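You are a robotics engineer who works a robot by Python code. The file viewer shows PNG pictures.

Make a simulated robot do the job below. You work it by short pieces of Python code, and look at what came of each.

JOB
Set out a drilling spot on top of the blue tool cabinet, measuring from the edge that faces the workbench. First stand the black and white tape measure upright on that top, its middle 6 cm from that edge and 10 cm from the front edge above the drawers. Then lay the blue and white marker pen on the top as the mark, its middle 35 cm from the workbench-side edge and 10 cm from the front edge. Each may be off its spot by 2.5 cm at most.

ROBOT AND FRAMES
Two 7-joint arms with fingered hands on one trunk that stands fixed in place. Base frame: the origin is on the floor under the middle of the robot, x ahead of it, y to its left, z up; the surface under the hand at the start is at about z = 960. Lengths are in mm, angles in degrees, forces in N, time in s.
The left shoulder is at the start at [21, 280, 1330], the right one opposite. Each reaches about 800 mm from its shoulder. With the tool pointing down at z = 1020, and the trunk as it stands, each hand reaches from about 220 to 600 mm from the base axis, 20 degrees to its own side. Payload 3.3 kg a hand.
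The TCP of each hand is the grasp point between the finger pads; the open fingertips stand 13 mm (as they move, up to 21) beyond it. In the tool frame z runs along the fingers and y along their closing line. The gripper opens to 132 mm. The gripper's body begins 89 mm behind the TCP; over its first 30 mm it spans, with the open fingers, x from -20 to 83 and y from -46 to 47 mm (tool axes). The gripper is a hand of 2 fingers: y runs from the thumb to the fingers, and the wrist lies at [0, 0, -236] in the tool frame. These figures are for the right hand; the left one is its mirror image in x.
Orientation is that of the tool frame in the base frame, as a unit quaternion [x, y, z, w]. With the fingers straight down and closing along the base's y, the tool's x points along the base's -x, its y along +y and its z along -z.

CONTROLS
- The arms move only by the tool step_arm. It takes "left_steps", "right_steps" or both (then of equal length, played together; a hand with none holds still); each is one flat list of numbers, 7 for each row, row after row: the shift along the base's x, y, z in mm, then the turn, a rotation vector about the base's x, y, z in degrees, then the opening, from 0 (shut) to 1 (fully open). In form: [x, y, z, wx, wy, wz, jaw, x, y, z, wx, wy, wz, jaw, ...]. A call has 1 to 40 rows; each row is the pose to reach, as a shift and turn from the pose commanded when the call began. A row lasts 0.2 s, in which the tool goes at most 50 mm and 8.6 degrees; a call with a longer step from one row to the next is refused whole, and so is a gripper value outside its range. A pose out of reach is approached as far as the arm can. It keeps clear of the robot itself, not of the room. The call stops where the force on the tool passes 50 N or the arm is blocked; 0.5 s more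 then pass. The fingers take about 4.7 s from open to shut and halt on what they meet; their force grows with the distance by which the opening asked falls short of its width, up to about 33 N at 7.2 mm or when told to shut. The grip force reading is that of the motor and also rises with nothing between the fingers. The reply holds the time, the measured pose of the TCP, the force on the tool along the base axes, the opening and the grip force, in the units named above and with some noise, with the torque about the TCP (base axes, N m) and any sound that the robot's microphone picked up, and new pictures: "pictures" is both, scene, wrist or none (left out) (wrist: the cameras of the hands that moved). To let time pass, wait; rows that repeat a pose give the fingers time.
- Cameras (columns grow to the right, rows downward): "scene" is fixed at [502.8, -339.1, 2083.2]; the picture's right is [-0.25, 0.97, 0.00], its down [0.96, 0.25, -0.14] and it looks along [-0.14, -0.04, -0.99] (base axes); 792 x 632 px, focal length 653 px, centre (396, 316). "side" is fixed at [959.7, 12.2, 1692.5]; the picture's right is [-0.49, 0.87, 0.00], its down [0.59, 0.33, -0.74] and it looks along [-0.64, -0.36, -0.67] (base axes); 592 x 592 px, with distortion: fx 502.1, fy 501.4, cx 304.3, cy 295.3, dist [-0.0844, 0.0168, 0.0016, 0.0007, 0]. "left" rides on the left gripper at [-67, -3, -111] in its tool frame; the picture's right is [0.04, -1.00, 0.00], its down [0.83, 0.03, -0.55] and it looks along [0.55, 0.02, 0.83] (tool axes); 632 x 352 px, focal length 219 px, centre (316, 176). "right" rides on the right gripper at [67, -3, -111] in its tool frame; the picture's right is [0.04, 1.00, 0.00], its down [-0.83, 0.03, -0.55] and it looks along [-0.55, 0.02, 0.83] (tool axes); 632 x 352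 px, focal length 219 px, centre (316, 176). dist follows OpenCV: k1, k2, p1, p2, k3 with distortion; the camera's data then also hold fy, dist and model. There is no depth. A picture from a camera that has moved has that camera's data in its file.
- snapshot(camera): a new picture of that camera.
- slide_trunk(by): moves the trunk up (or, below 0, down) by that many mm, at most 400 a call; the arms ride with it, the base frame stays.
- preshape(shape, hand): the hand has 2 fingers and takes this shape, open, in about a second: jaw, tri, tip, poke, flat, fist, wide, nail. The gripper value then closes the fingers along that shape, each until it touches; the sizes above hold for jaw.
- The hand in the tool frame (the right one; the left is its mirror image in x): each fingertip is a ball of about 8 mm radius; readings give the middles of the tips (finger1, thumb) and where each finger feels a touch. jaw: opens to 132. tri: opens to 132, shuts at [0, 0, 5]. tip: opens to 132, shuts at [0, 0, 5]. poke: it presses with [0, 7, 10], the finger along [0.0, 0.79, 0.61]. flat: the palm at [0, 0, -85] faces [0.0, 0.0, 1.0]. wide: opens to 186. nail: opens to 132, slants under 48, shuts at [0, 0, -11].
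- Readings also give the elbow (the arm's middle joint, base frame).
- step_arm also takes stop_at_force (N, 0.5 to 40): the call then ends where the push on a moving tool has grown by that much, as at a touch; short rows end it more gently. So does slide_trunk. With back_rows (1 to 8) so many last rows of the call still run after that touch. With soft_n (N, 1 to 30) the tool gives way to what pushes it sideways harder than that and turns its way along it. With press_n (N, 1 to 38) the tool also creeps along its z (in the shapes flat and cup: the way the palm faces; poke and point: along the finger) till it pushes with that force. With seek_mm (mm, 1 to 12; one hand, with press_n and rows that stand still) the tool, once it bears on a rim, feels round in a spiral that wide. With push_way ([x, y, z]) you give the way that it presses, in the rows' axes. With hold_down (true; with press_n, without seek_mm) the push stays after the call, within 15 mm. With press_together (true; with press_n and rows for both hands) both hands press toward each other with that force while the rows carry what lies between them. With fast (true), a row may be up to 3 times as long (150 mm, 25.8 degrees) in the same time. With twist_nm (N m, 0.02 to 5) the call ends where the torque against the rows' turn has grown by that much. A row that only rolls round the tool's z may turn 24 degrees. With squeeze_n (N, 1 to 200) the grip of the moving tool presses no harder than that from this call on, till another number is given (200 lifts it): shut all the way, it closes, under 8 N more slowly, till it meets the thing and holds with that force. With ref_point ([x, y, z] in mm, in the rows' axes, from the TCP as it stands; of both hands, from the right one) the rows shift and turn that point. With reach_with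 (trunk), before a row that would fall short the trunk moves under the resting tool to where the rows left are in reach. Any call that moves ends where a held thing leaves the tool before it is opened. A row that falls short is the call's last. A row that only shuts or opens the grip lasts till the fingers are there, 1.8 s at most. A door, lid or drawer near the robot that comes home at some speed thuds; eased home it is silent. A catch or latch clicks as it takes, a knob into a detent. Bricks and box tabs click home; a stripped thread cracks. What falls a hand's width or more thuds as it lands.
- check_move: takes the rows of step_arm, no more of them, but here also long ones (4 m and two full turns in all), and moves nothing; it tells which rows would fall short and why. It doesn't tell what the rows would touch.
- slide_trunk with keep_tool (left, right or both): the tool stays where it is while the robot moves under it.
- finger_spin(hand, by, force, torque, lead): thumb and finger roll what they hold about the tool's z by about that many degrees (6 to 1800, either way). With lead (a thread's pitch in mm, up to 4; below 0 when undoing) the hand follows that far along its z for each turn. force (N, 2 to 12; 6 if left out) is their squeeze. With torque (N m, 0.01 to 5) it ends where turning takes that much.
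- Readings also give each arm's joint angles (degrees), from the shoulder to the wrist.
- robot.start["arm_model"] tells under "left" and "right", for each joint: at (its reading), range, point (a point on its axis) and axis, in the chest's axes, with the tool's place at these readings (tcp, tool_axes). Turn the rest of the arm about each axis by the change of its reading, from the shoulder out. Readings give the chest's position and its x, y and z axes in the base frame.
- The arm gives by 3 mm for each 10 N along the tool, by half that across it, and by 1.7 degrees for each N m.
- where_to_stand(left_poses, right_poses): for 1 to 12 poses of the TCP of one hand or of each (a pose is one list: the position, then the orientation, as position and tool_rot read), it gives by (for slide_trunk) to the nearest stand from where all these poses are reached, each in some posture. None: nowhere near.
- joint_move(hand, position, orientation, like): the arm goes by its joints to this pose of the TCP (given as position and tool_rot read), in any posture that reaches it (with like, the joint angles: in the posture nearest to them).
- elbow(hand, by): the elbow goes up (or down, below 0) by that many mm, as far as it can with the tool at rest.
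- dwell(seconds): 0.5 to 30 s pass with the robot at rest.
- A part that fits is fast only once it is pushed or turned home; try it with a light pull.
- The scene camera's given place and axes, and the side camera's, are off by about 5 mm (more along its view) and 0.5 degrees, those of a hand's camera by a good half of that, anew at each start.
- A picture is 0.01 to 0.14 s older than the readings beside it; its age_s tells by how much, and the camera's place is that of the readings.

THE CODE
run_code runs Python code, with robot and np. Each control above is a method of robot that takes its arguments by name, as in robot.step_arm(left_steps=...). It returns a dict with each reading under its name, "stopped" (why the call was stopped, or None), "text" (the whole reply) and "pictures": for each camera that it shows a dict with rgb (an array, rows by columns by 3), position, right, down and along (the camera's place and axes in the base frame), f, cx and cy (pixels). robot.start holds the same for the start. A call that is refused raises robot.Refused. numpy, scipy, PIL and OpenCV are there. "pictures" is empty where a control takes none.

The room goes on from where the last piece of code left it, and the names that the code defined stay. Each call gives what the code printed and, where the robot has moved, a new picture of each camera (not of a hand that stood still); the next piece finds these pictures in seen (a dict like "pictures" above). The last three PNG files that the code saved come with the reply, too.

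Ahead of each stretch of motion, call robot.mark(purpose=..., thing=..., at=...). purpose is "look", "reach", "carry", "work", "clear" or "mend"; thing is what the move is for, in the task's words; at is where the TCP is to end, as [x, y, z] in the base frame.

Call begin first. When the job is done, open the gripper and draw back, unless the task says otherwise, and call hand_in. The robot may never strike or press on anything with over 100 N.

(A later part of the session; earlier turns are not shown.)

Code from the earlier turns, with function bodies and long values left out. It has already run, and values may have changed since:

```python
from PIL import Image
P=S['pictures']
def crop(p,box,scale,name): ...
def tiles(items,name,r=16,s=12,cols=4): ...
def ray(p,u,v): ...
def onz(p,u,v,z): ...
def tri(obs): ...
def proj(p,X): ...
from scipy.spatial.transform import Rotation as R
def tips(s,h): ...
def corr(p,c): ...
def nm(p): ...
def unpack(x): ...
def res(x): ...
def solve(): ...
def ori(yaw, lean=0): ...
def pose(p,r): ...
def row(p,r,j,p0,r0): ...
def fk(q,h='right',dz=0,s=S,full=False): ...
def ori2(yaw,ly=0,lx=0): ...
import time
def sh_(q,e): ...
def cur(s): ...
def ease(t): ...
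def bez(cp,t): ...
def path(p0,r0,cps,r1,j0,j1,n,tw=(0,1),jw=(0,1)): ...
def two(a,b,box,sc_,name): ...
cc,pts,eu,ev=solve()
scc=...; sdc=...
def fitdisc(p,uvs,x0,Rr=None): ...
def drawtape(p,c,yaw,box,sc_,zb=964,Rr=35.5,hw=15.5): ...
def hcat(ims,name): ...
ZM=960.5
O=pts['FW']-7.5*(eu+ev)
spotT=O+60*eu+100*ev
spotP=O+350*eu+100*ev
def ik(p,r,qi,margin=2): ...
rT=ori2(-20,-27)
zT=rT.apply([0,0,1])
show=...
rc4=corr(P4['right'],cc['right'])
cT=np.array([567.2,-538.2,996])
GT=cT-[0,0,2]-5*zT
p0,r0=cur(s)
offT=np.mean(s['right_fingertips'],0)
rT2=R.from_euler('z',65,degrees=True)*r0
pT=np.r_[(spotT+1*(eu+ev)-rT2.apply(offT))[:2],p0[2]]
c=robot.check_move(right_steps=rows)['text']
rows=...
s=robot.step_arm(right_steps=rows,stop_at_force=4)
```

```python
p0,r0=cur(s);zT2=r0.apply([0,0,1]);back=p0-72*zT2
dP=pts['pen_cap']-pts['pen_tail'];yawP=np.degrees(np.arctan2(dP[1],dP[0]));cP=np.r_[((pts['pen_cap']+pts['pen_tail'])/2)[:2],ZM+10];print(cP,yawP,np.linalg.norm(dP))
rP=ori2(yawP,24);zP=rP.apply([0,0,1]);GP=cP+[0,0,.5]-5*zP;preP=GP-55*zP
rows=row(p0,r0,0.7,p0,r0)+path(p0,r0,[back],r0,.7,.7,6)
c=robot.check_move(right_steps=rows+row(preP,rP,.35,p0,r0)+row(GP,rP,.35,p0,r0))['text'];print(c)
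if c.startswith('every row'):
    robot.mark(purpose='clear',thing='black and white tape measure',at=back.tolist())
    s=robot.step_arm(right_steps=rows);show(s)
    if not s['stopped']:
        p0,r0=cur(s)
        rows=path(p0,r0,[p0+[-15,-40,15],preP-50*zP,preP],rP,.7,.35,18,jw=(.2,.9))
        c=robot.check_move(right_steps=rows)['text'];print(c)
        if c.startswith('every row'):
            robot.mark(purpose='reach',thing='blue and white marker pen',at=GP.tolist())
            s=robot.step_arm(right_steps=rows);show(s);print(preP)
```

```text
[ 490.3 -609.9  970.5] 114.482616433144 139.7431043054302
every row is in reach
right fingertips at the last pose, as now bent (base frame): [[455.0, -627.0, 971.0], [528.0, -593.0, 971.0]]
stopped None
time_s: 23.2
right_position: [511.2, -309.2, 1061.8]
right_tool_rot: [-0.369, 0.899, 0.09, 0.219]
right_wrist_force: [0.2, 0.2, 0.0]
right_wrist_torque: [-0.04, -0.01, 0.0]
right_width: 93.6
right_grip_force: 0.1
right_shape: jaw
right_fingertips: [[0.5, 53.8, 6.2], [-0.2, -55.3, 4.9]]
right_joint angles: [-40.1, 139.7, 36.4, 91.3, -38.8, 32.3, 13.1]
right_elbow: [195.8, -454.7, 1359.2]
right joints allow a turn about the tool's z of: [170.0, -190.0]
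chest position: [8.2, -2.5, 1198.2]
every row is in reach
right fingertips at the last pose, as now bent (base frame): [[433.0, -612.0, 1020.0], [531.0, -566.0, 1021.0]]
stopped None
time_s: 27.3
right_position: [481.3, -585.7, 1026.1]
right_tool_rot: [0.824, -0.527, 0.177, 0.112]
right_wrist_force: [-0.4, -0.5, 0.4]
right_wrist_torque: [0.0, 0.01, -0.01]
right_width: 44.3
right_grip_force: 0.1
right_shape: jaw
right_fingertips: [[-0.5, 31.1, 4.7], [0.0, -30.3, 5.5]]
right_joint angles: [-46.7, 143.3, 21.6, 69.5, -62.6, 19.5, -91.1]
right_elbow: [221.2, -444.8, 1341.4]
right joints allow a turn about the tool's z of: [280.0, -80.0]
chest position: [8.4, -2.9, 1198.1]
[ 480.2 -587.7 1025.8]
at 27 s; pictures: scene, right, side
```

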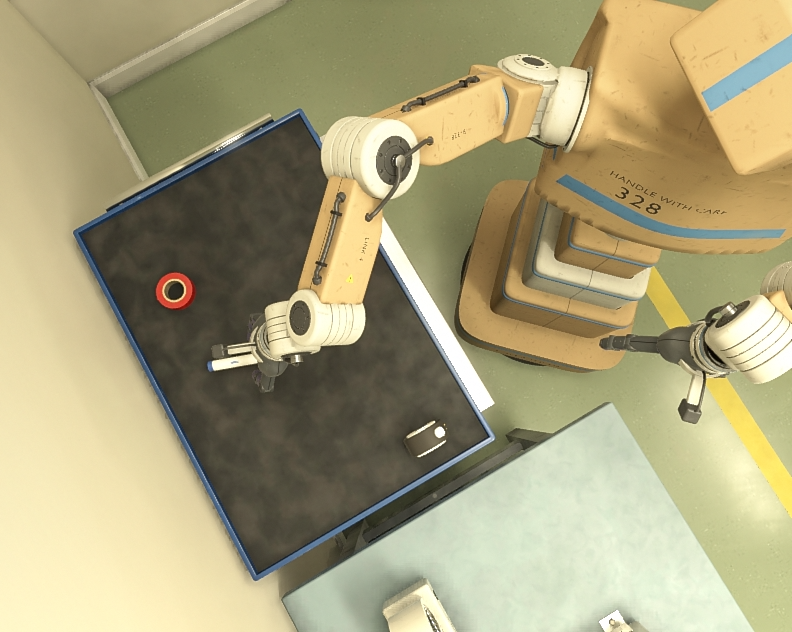

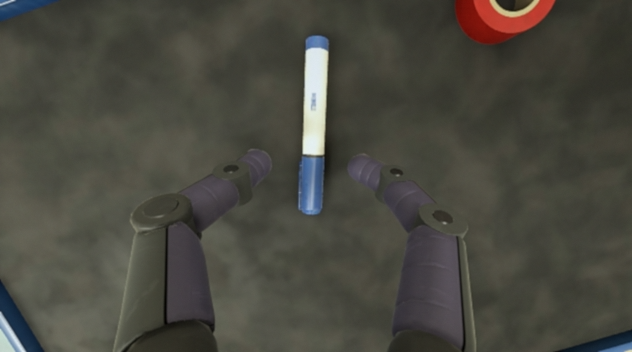

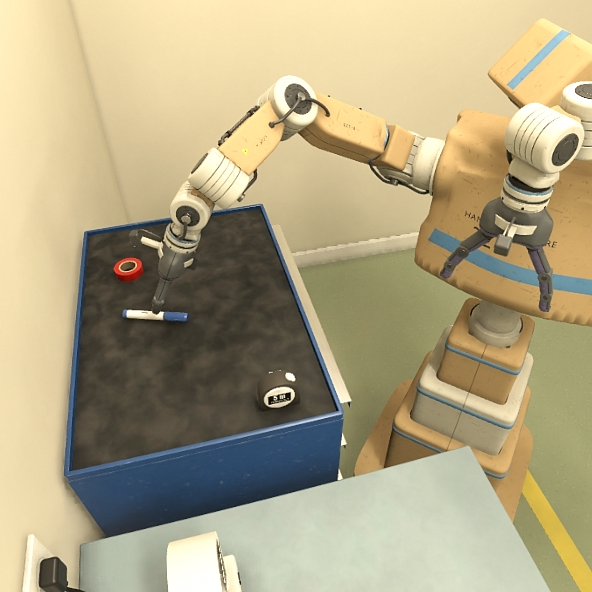

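```python
P6=dict(seen);rc6=corr(P6['right'],cc['right'])
def uvc(X): return np.array([(X-O)@eu,(X-O)@ev])
c2=np.r_[spotT[:2],996]
hcat([drawtape(corr(P6['scene'],cc['scene']),c2,135,(395,408,460,468),8,ZM,35),drawtape(corr(P6['side'],cc['side']),c2,135,(248,360,308,420),8,ZM,35)],'a.png')
crop(P6['right'],(240,25,390,225),5,'b.png')
a=onz(rc6,317.5,37,970.5);b=onz(rc6,310.5,214,970.5);print(a,b,(a+b)/2,np.linalg.norm(a-b))
print('width',np.linalg.norm(onz(rc6,303,130,970.5)-onz(rc6,326,131,970.5)))
print(tri([(rc6,313.5,155.5),(rc4,135+500/8,215/8),(scc,190+482/7,320+265/7),(sdc,105+530/9,290+234/9)]))
```

```text
[ 518.8 -672.8  970.5] [ 460.5 -546.1  970.5] [ 489.7 -609.4  970.5] 139.49927116339296
width 18.55548823398078
(array([ 482.5, -592. ,  972.8]), [1.5, 1.4, 0.6, 0.8])
at 27 s; pictures: a.png, b.png
```

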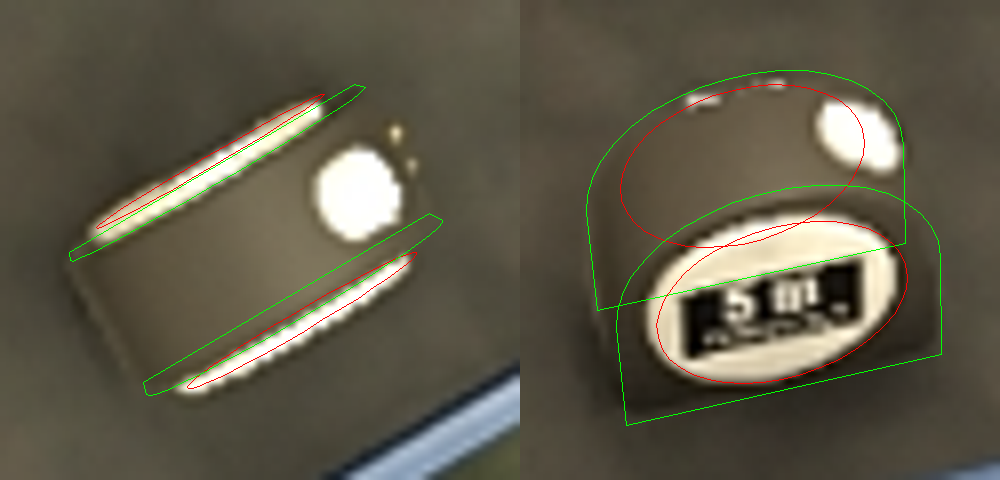

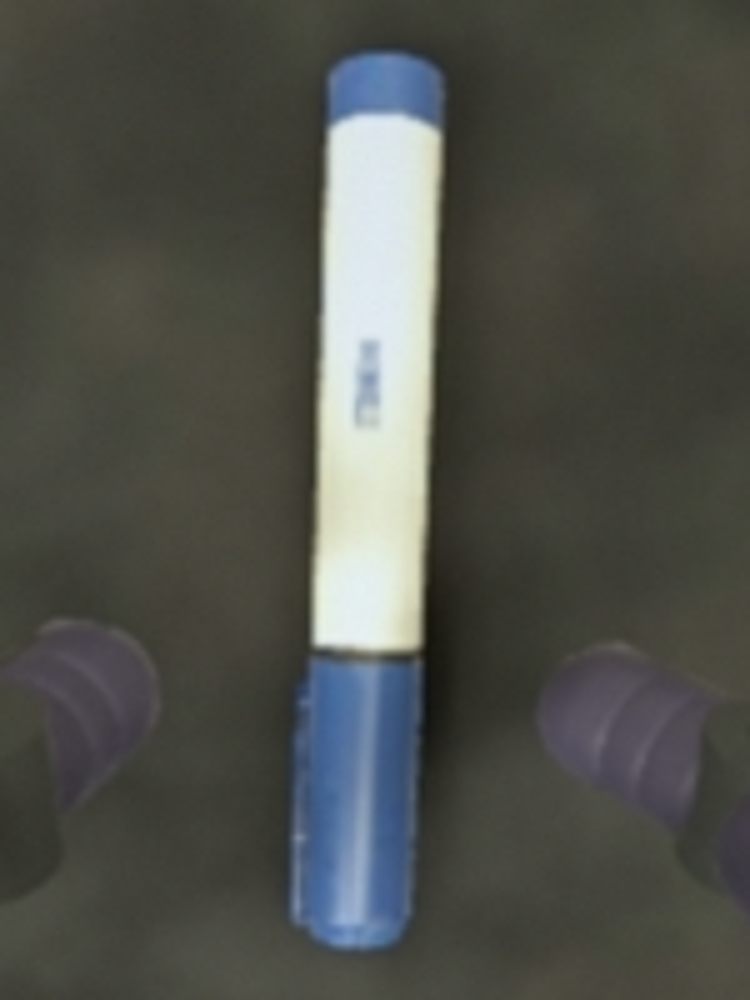

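```python
cP=np.array([490.0,-609.5,970.5]);GP=cP+[0,0,.7]-5*zP
p0,r0=cur(s)
n=10
rows=[]
for i in range(1,n+1):
    t=1-(1-i/n)**1.4
    rows+=row(p0+(GP-p0)*t,rP,.35-.07*min(1,i/8),p0,r0)
robot.mark(purpose='reach',thing='blue and white marker pen',at=GP.tolist())
s=robot.step_arm(right_steps=rows,stop_at_force=4,pictures='wrist');show(s);print(GP)
w=s['pictures']['right'];Image.fromarray(w['rgb']).save('a.png')
u,v=np.round(proj(corr(w,cc['right']),cP)).astype(int);print(u,v,w['rgb'][v,u])
if w['rgb'][v,u].mean()>130 and np.linalg.norm(cur(s)[0]-GP)<4:
    s=robot.step_arm(right_steps=[0,0,0,0,0,0,0],squeeze_n=10);show(s)
```

```text
stopped None
time_s: 30.0
right_position: [488.5, -608.6, 975.4]
right_tool_rot: [0.822, -0.53, 0.172, 0.115]
right_wrist_force: [0.4, -0.1, 0.1]
right_wrist_torque: [-0.02, 0.0, 0.0]
right_width: 37.0
right_grip_force: 0.1
right_shape: jaw
right_fingertips: [[-0.5, 26.3, 4.8], [-0.3, -26.5, 4.3]]
right_joint angles: [-55.3, 142.5, 20.5, 63.5, -56.1, 19.2, -91.2]
right_elbow: [238.6, -451.6, 1309.1]
right joints allow a turn about the tool's z of: [280.0, -80.0]
chest position: [8.5, -3.0, 1198.1]
[ 489.2 -607.6  975.8]
307 168 [237 239 208]
stopped None
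time_s: 31.3
right_position: [488.6, -608.5, 975.3]
right_tool_rot: [0.823, -0.529, 0.173, 0.115]
right_wrist_force: [0.0, -0.4, 0.8]
right_mean force: [-0.23, -0.24, 0.14]
right_wrist_torque: [0.04, 0.01, 0.01]
right_width: 12.7
right_grip_force: 9.7
right_shape: jaw
right_fingertips: [[-0.1, 15.3, 5.6], [0.3, -13.1, 4.7]]
right_touch: [[-0.6, 9.8, 6.0], [0.4, -6.7, 4.8]]
right_joint angles: [-55.3, 142.4, 20.5, 63.6, -56.1, 19.2, -91.2]
right_elbow: [238.6, -451.6, 1309.1]
right joints allow a turn about the tool's z of: [280.0, -80.0]
chest position: [8.5, -3.0, 1198.1]
at 31 s; pictures: scene, right, side, a.png
```

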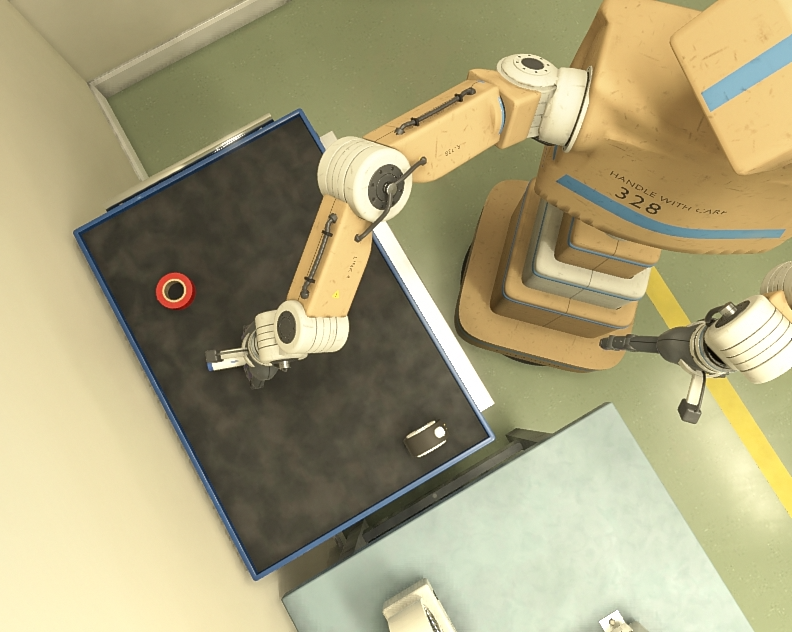

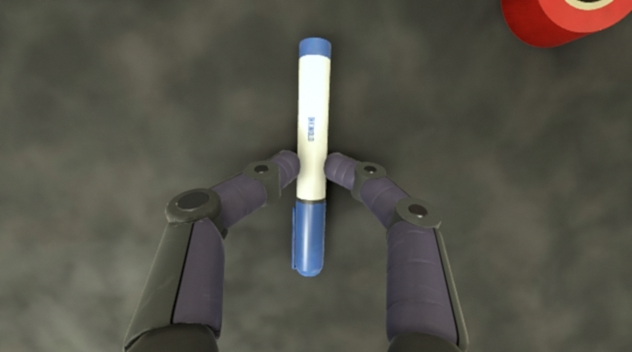

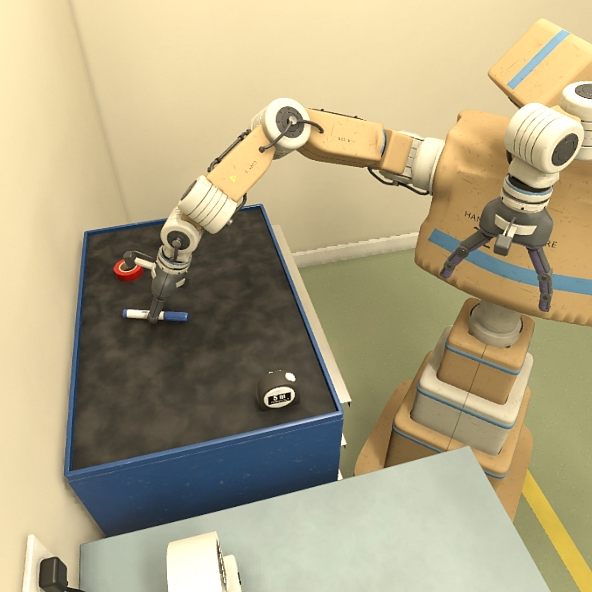

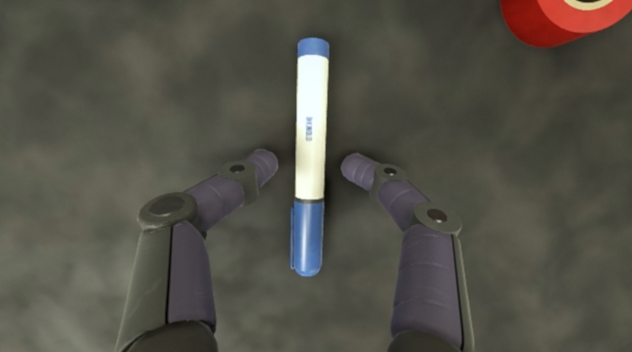

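```python
P7=dict(seen)
p0,r0=cur(s)
rc7=corr(P7['right'],cc['right'])
a=onz(rc7,315.5,39,970.5);b=onz(rc7,309,276,970.5);mP=(a+b)/2;print(mP,np.linalg.norm(a-b),np.degrees(np.arctan2(*(b-a)[1::-1])))
offP=r0.inv().apply(mP-p0);print(offP)
rP2=R.from_euler('z',20.5,degrees=True)*r0;zP2=rP2.apply([0,0,1])
pP=np.r_[(spotP+1*(eu+ev)-rP2.apply(offP))[:2],p0[2]];print(pP)
rows=path(p0,r0,[p0+[0,0,40],p0+[0,0,50],pP+[0,0,50],pP+[0,0,40],pP+[0,0,9]],rP2,0,0,18,tw=(0.15,0.85))
c=robot.check_move(right_steps=rows+row(pP,rP2,0,p0,r0)+row(pP+[0,0,130],rP2,0,p0,r0))['text'];print(c)
if c.startswith('every row'):
    robot.mark(purpose='carry',thing='blue and white marker pen',at=pP.tolist())
    s=robot.step_arm(right_steps=rows);show(s)
```

```text
[ 487.2 -610.6  970.5] 141.07271470225012 114.98128275796165
[-0.7  2.1  4.9]
[ 332.6 -487.2  975.3]
every row is in reach
right fingertips at the last pose, as now bent (base frame): [[323.0, -500.0, 1100.0], [343.0, -479.0, 1101.0]]
stopped None
time_s: 35.1
right_position: [333.4, -488.0, 983.7]
right_tool_rot: [0.903, -0.377, 0.19, 0.081]
right_wrist_force: [-0.3, -0.2, -0.7]
right_wrist_torque: [-0.01, -0.03, 0.01]
right_width: 12.4
right_grip_force: 10.2
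right_shape: jaw
right_fingertips: [[-0.1, 15.3, 5.6], [0.3, -13.1, 4.7]]
right_touch: [[0.5, 9.7, 6.2], [-0.5, -7.4, 4.6]]
right_joint angles: [-18.0, 124.2, 14.8, 132.6, -67.1, -5.4, -77.8]
right_elbow: [106.8, -514.0, 1348.4]
right joints allow a turn about the tool's z of: [250.0, -90.0]
chest position: [7.5, -3.5, 1199.6]
at 35 s; pictures: scene, right, side
```

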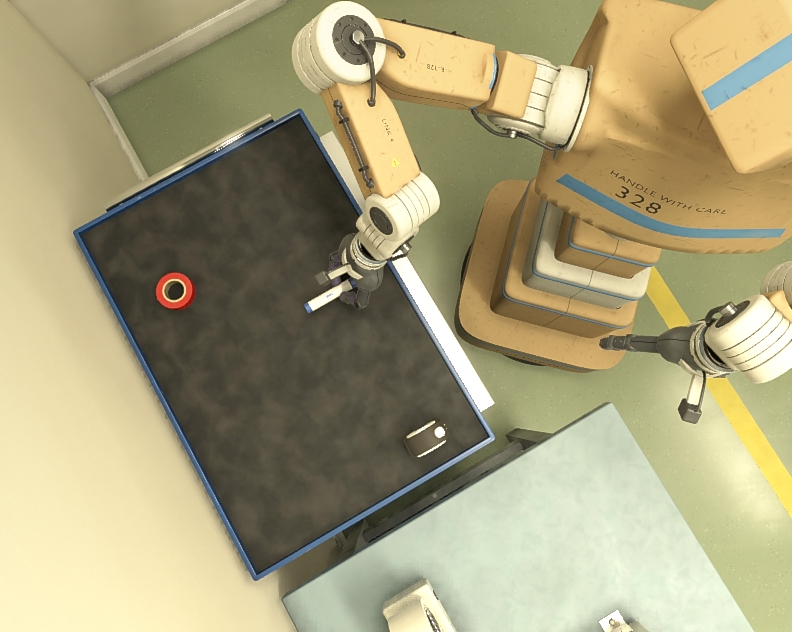

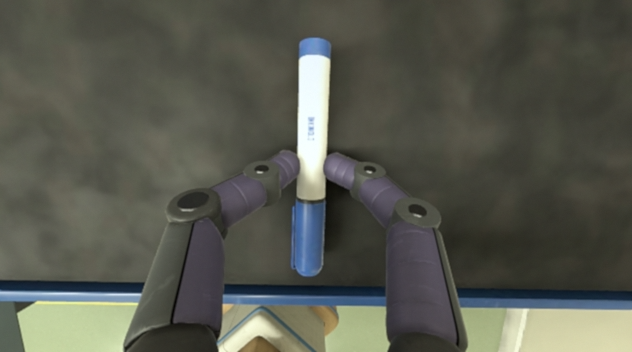

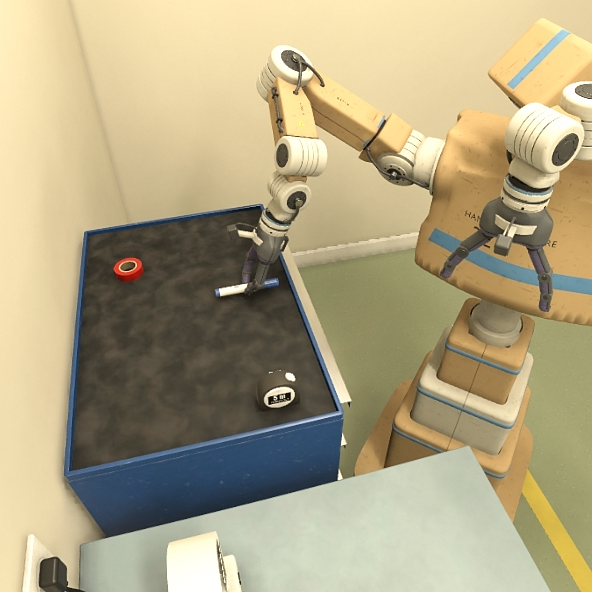

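```python
robot.mark(purpose='carry',thing='blue and white marker pen',at=pP.tolist())
rows=[]
for f,dz in((.5,-3.5),(1,-6.3),(1,-7.8),(1,-8.8),(1,-9.6),(1,-10.3)): rows+=[-.8*f,.8*f,dz,0,0,0,0]
s=robot.step_arm(right_steps=rows,stop_at_force=2.5);show(s)
```

```text
stopped stopped in row 6 (right hand): the force on the tool changed by as much as was asked; the commanded pose now lies on the row's line, as far along as the tool got
time_s: 37.2
right_position: [330.8, -485.9, 975.5]
right_tool_rot: [0.903, -0.378, 0.189, 0.081]
right_wrist_force: [0.3, 0.5, -0.1]
right_wrist_torque: [0.0, -0.04, 0.01]
right_width: 12.5
right_grip_force: 9.8
right_shape: jaw
right_fingertips: [[-0.1, 15.3, 5.6], [0.3, -13.1, 4.7]]
right_touch: [[-0.1, 9.6, 5.3], [0.2, -6.9, 5.1]]
right_joint angles: [-19.6, 123.8, 14.5, 132.9, -66.4, -7.2, -77.4]
right_elbow: [111.2, -519.1, 1348.4]
right joints allow a turn about the tool's z of: [250.0, -90.0]
chest position: [7.4, -3.4, 1199.6]
stopped in row 6 (right hand): the force on the tool changed by as much as was asked; the commanded pose now lies on the row's line, as far along as the tool got
at 37 s; pictures: scene, right, side
```

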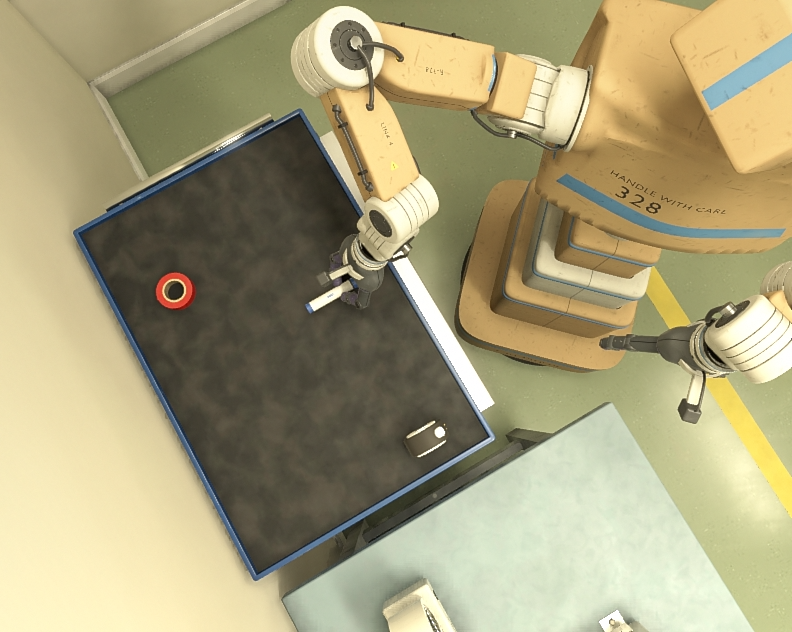

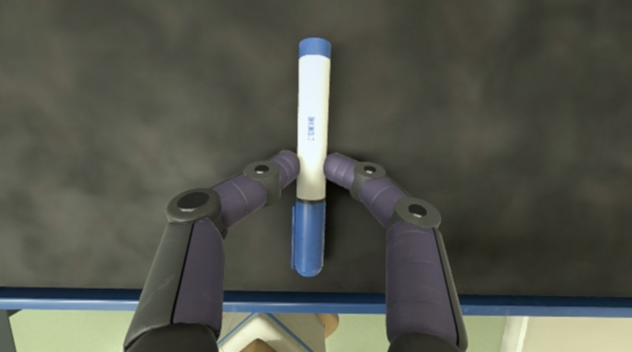

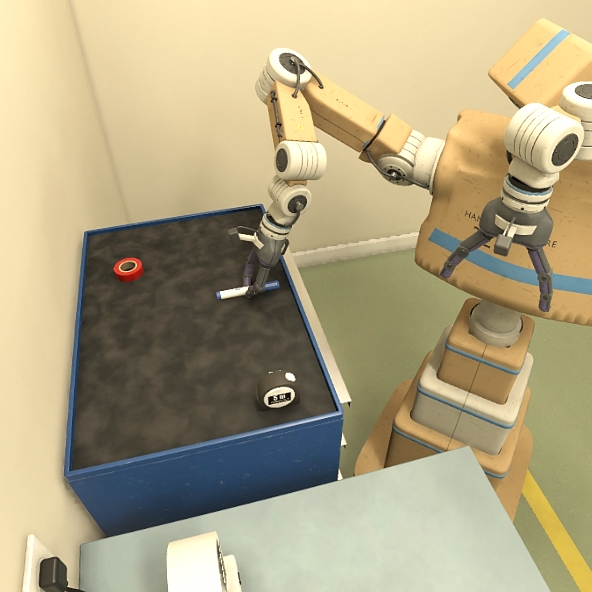

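```python
p0,r0=cur(s);up=p0+[0,0,140]
rows=row(p0,r0,0.3,p0,r0)+path(p0,r0,[up],r0,.3,.7,10,jw=(.1,1))
c=robot.check_move(right_steps=rows)['text'];print(c)
if c.startswith('every row'):
    robot.mark(purpose='clear',thing='blue and white marker pen',at=up.tolist())
    s=robot.step_arm(right_steps=rows);show(s)
```

```text
every row is in reach
right fingertips at the last pose, as now bent (base frame): [[323.0, -499.0, 1110.0], [342.0, -479.0, 1111.0]]
stopped None
time_s: 40.6
right_position: [331.8, -484.7, 1114.5]
right_tool_rot: [0.903, -0.378, 0.189, 0.081]
right_wrist_force: [-0.4, 0.3, -0.1]
right_wrist_torque: [-0.03, 0.0, 0.01]
right_width: 89.8
right_grip_force: 0.1
right_shape: jaw
right_fingertips: [[-0.3, 54.5, 5.6], [0.5, -55.4, 5.1]]
right_joint angles: [0.6, 134.4, 17.7, 124.0, -73.9, 20.1, -86.8]
right_elbow: [54.6, -480.8, 1409.4]
right joints allow a turn about the tool's z of: [260.0, -80.0]
chest position: [7.1, -3.2, 1200.0]
at 41 s; pictures: scene, right, side
```

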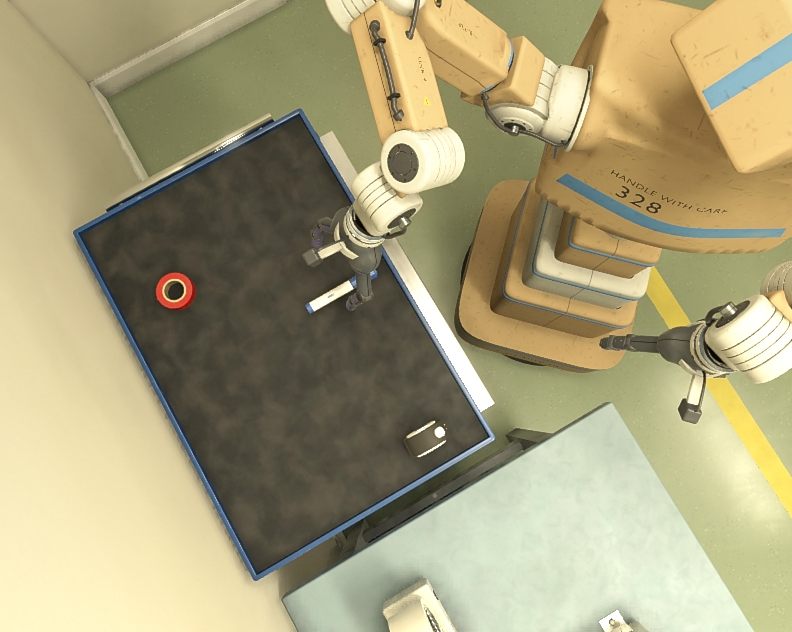

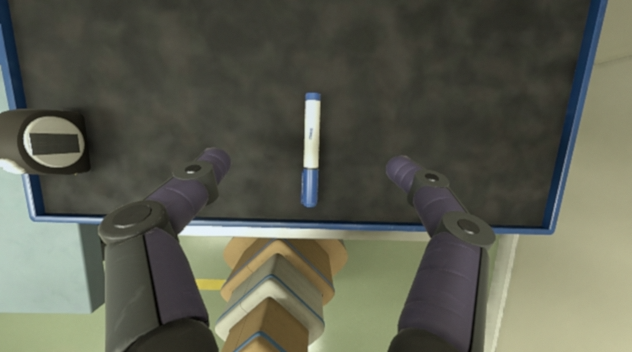

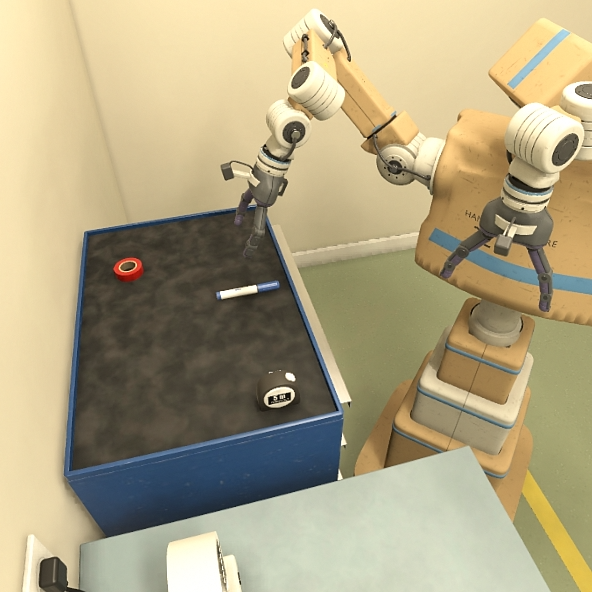

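```python
P8=dict(seen);time.sleep(2)
P9={k:robot.snapshot(camera=k)['pictures'][k] for k in('scene','side','right')}
rc9=corr(P9['right'],cc['right'])
print('marker hand cam',uvc((onz(rc9,313,93,970.5)+onz(rc9,309.5,206.5,970.5))/2))
print('marker side cam',uvc((onz(sdc,216.5,295.5,970.5)+onz(sdc,279.5,285,970.5))/2))
print('tape scene cam',uvc(np.mean([onz(scc,395+u/8,408+v/8,996) for u,v in[(92,237),(322,103),(180,390),(410,260)]],0)))
print('corner hand cam',uvc(onz(rc9,29,221,970)))
two(P8['right'],P9['right'],(0,60,400,240),2,'a.png')
two(P6['scene'],P9['scene'],(140,250,510,480),2,'b.png')
two(P['side'],P9['side'],(60,200,360,480),2,'c.png')
```

```text
marker hand cam [350.3 100.3]
marker side cam [350.3  99.1]
tape scene cam [ 59.4 101.6]
corner hand cam [-0.9  1.3]
at 41 s; pictures: a.png, b.png, c.png
```

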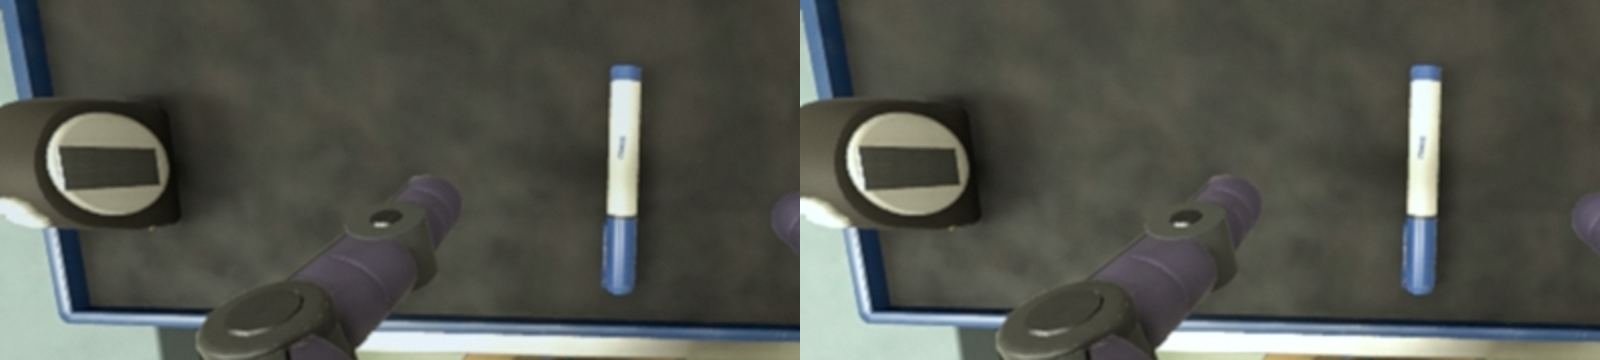

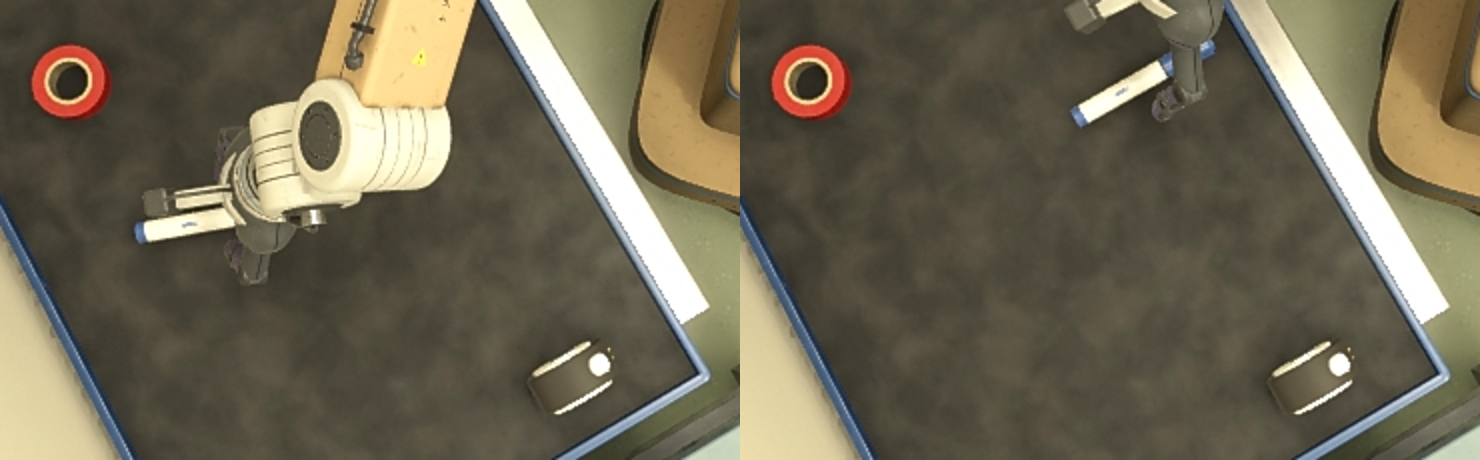

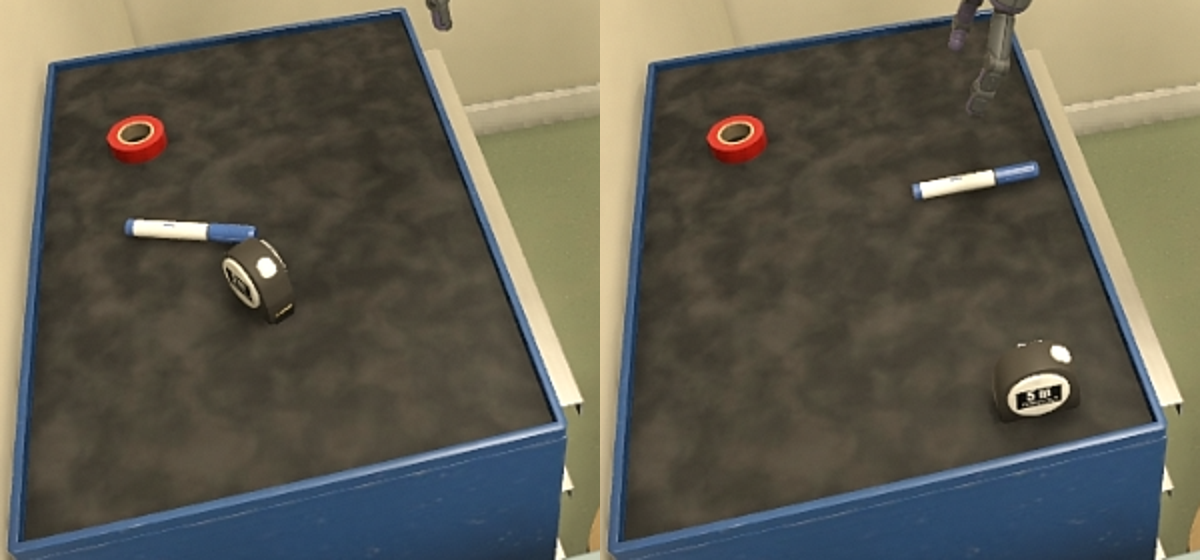

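Request:
hand_in()

```text
Handed in.
```

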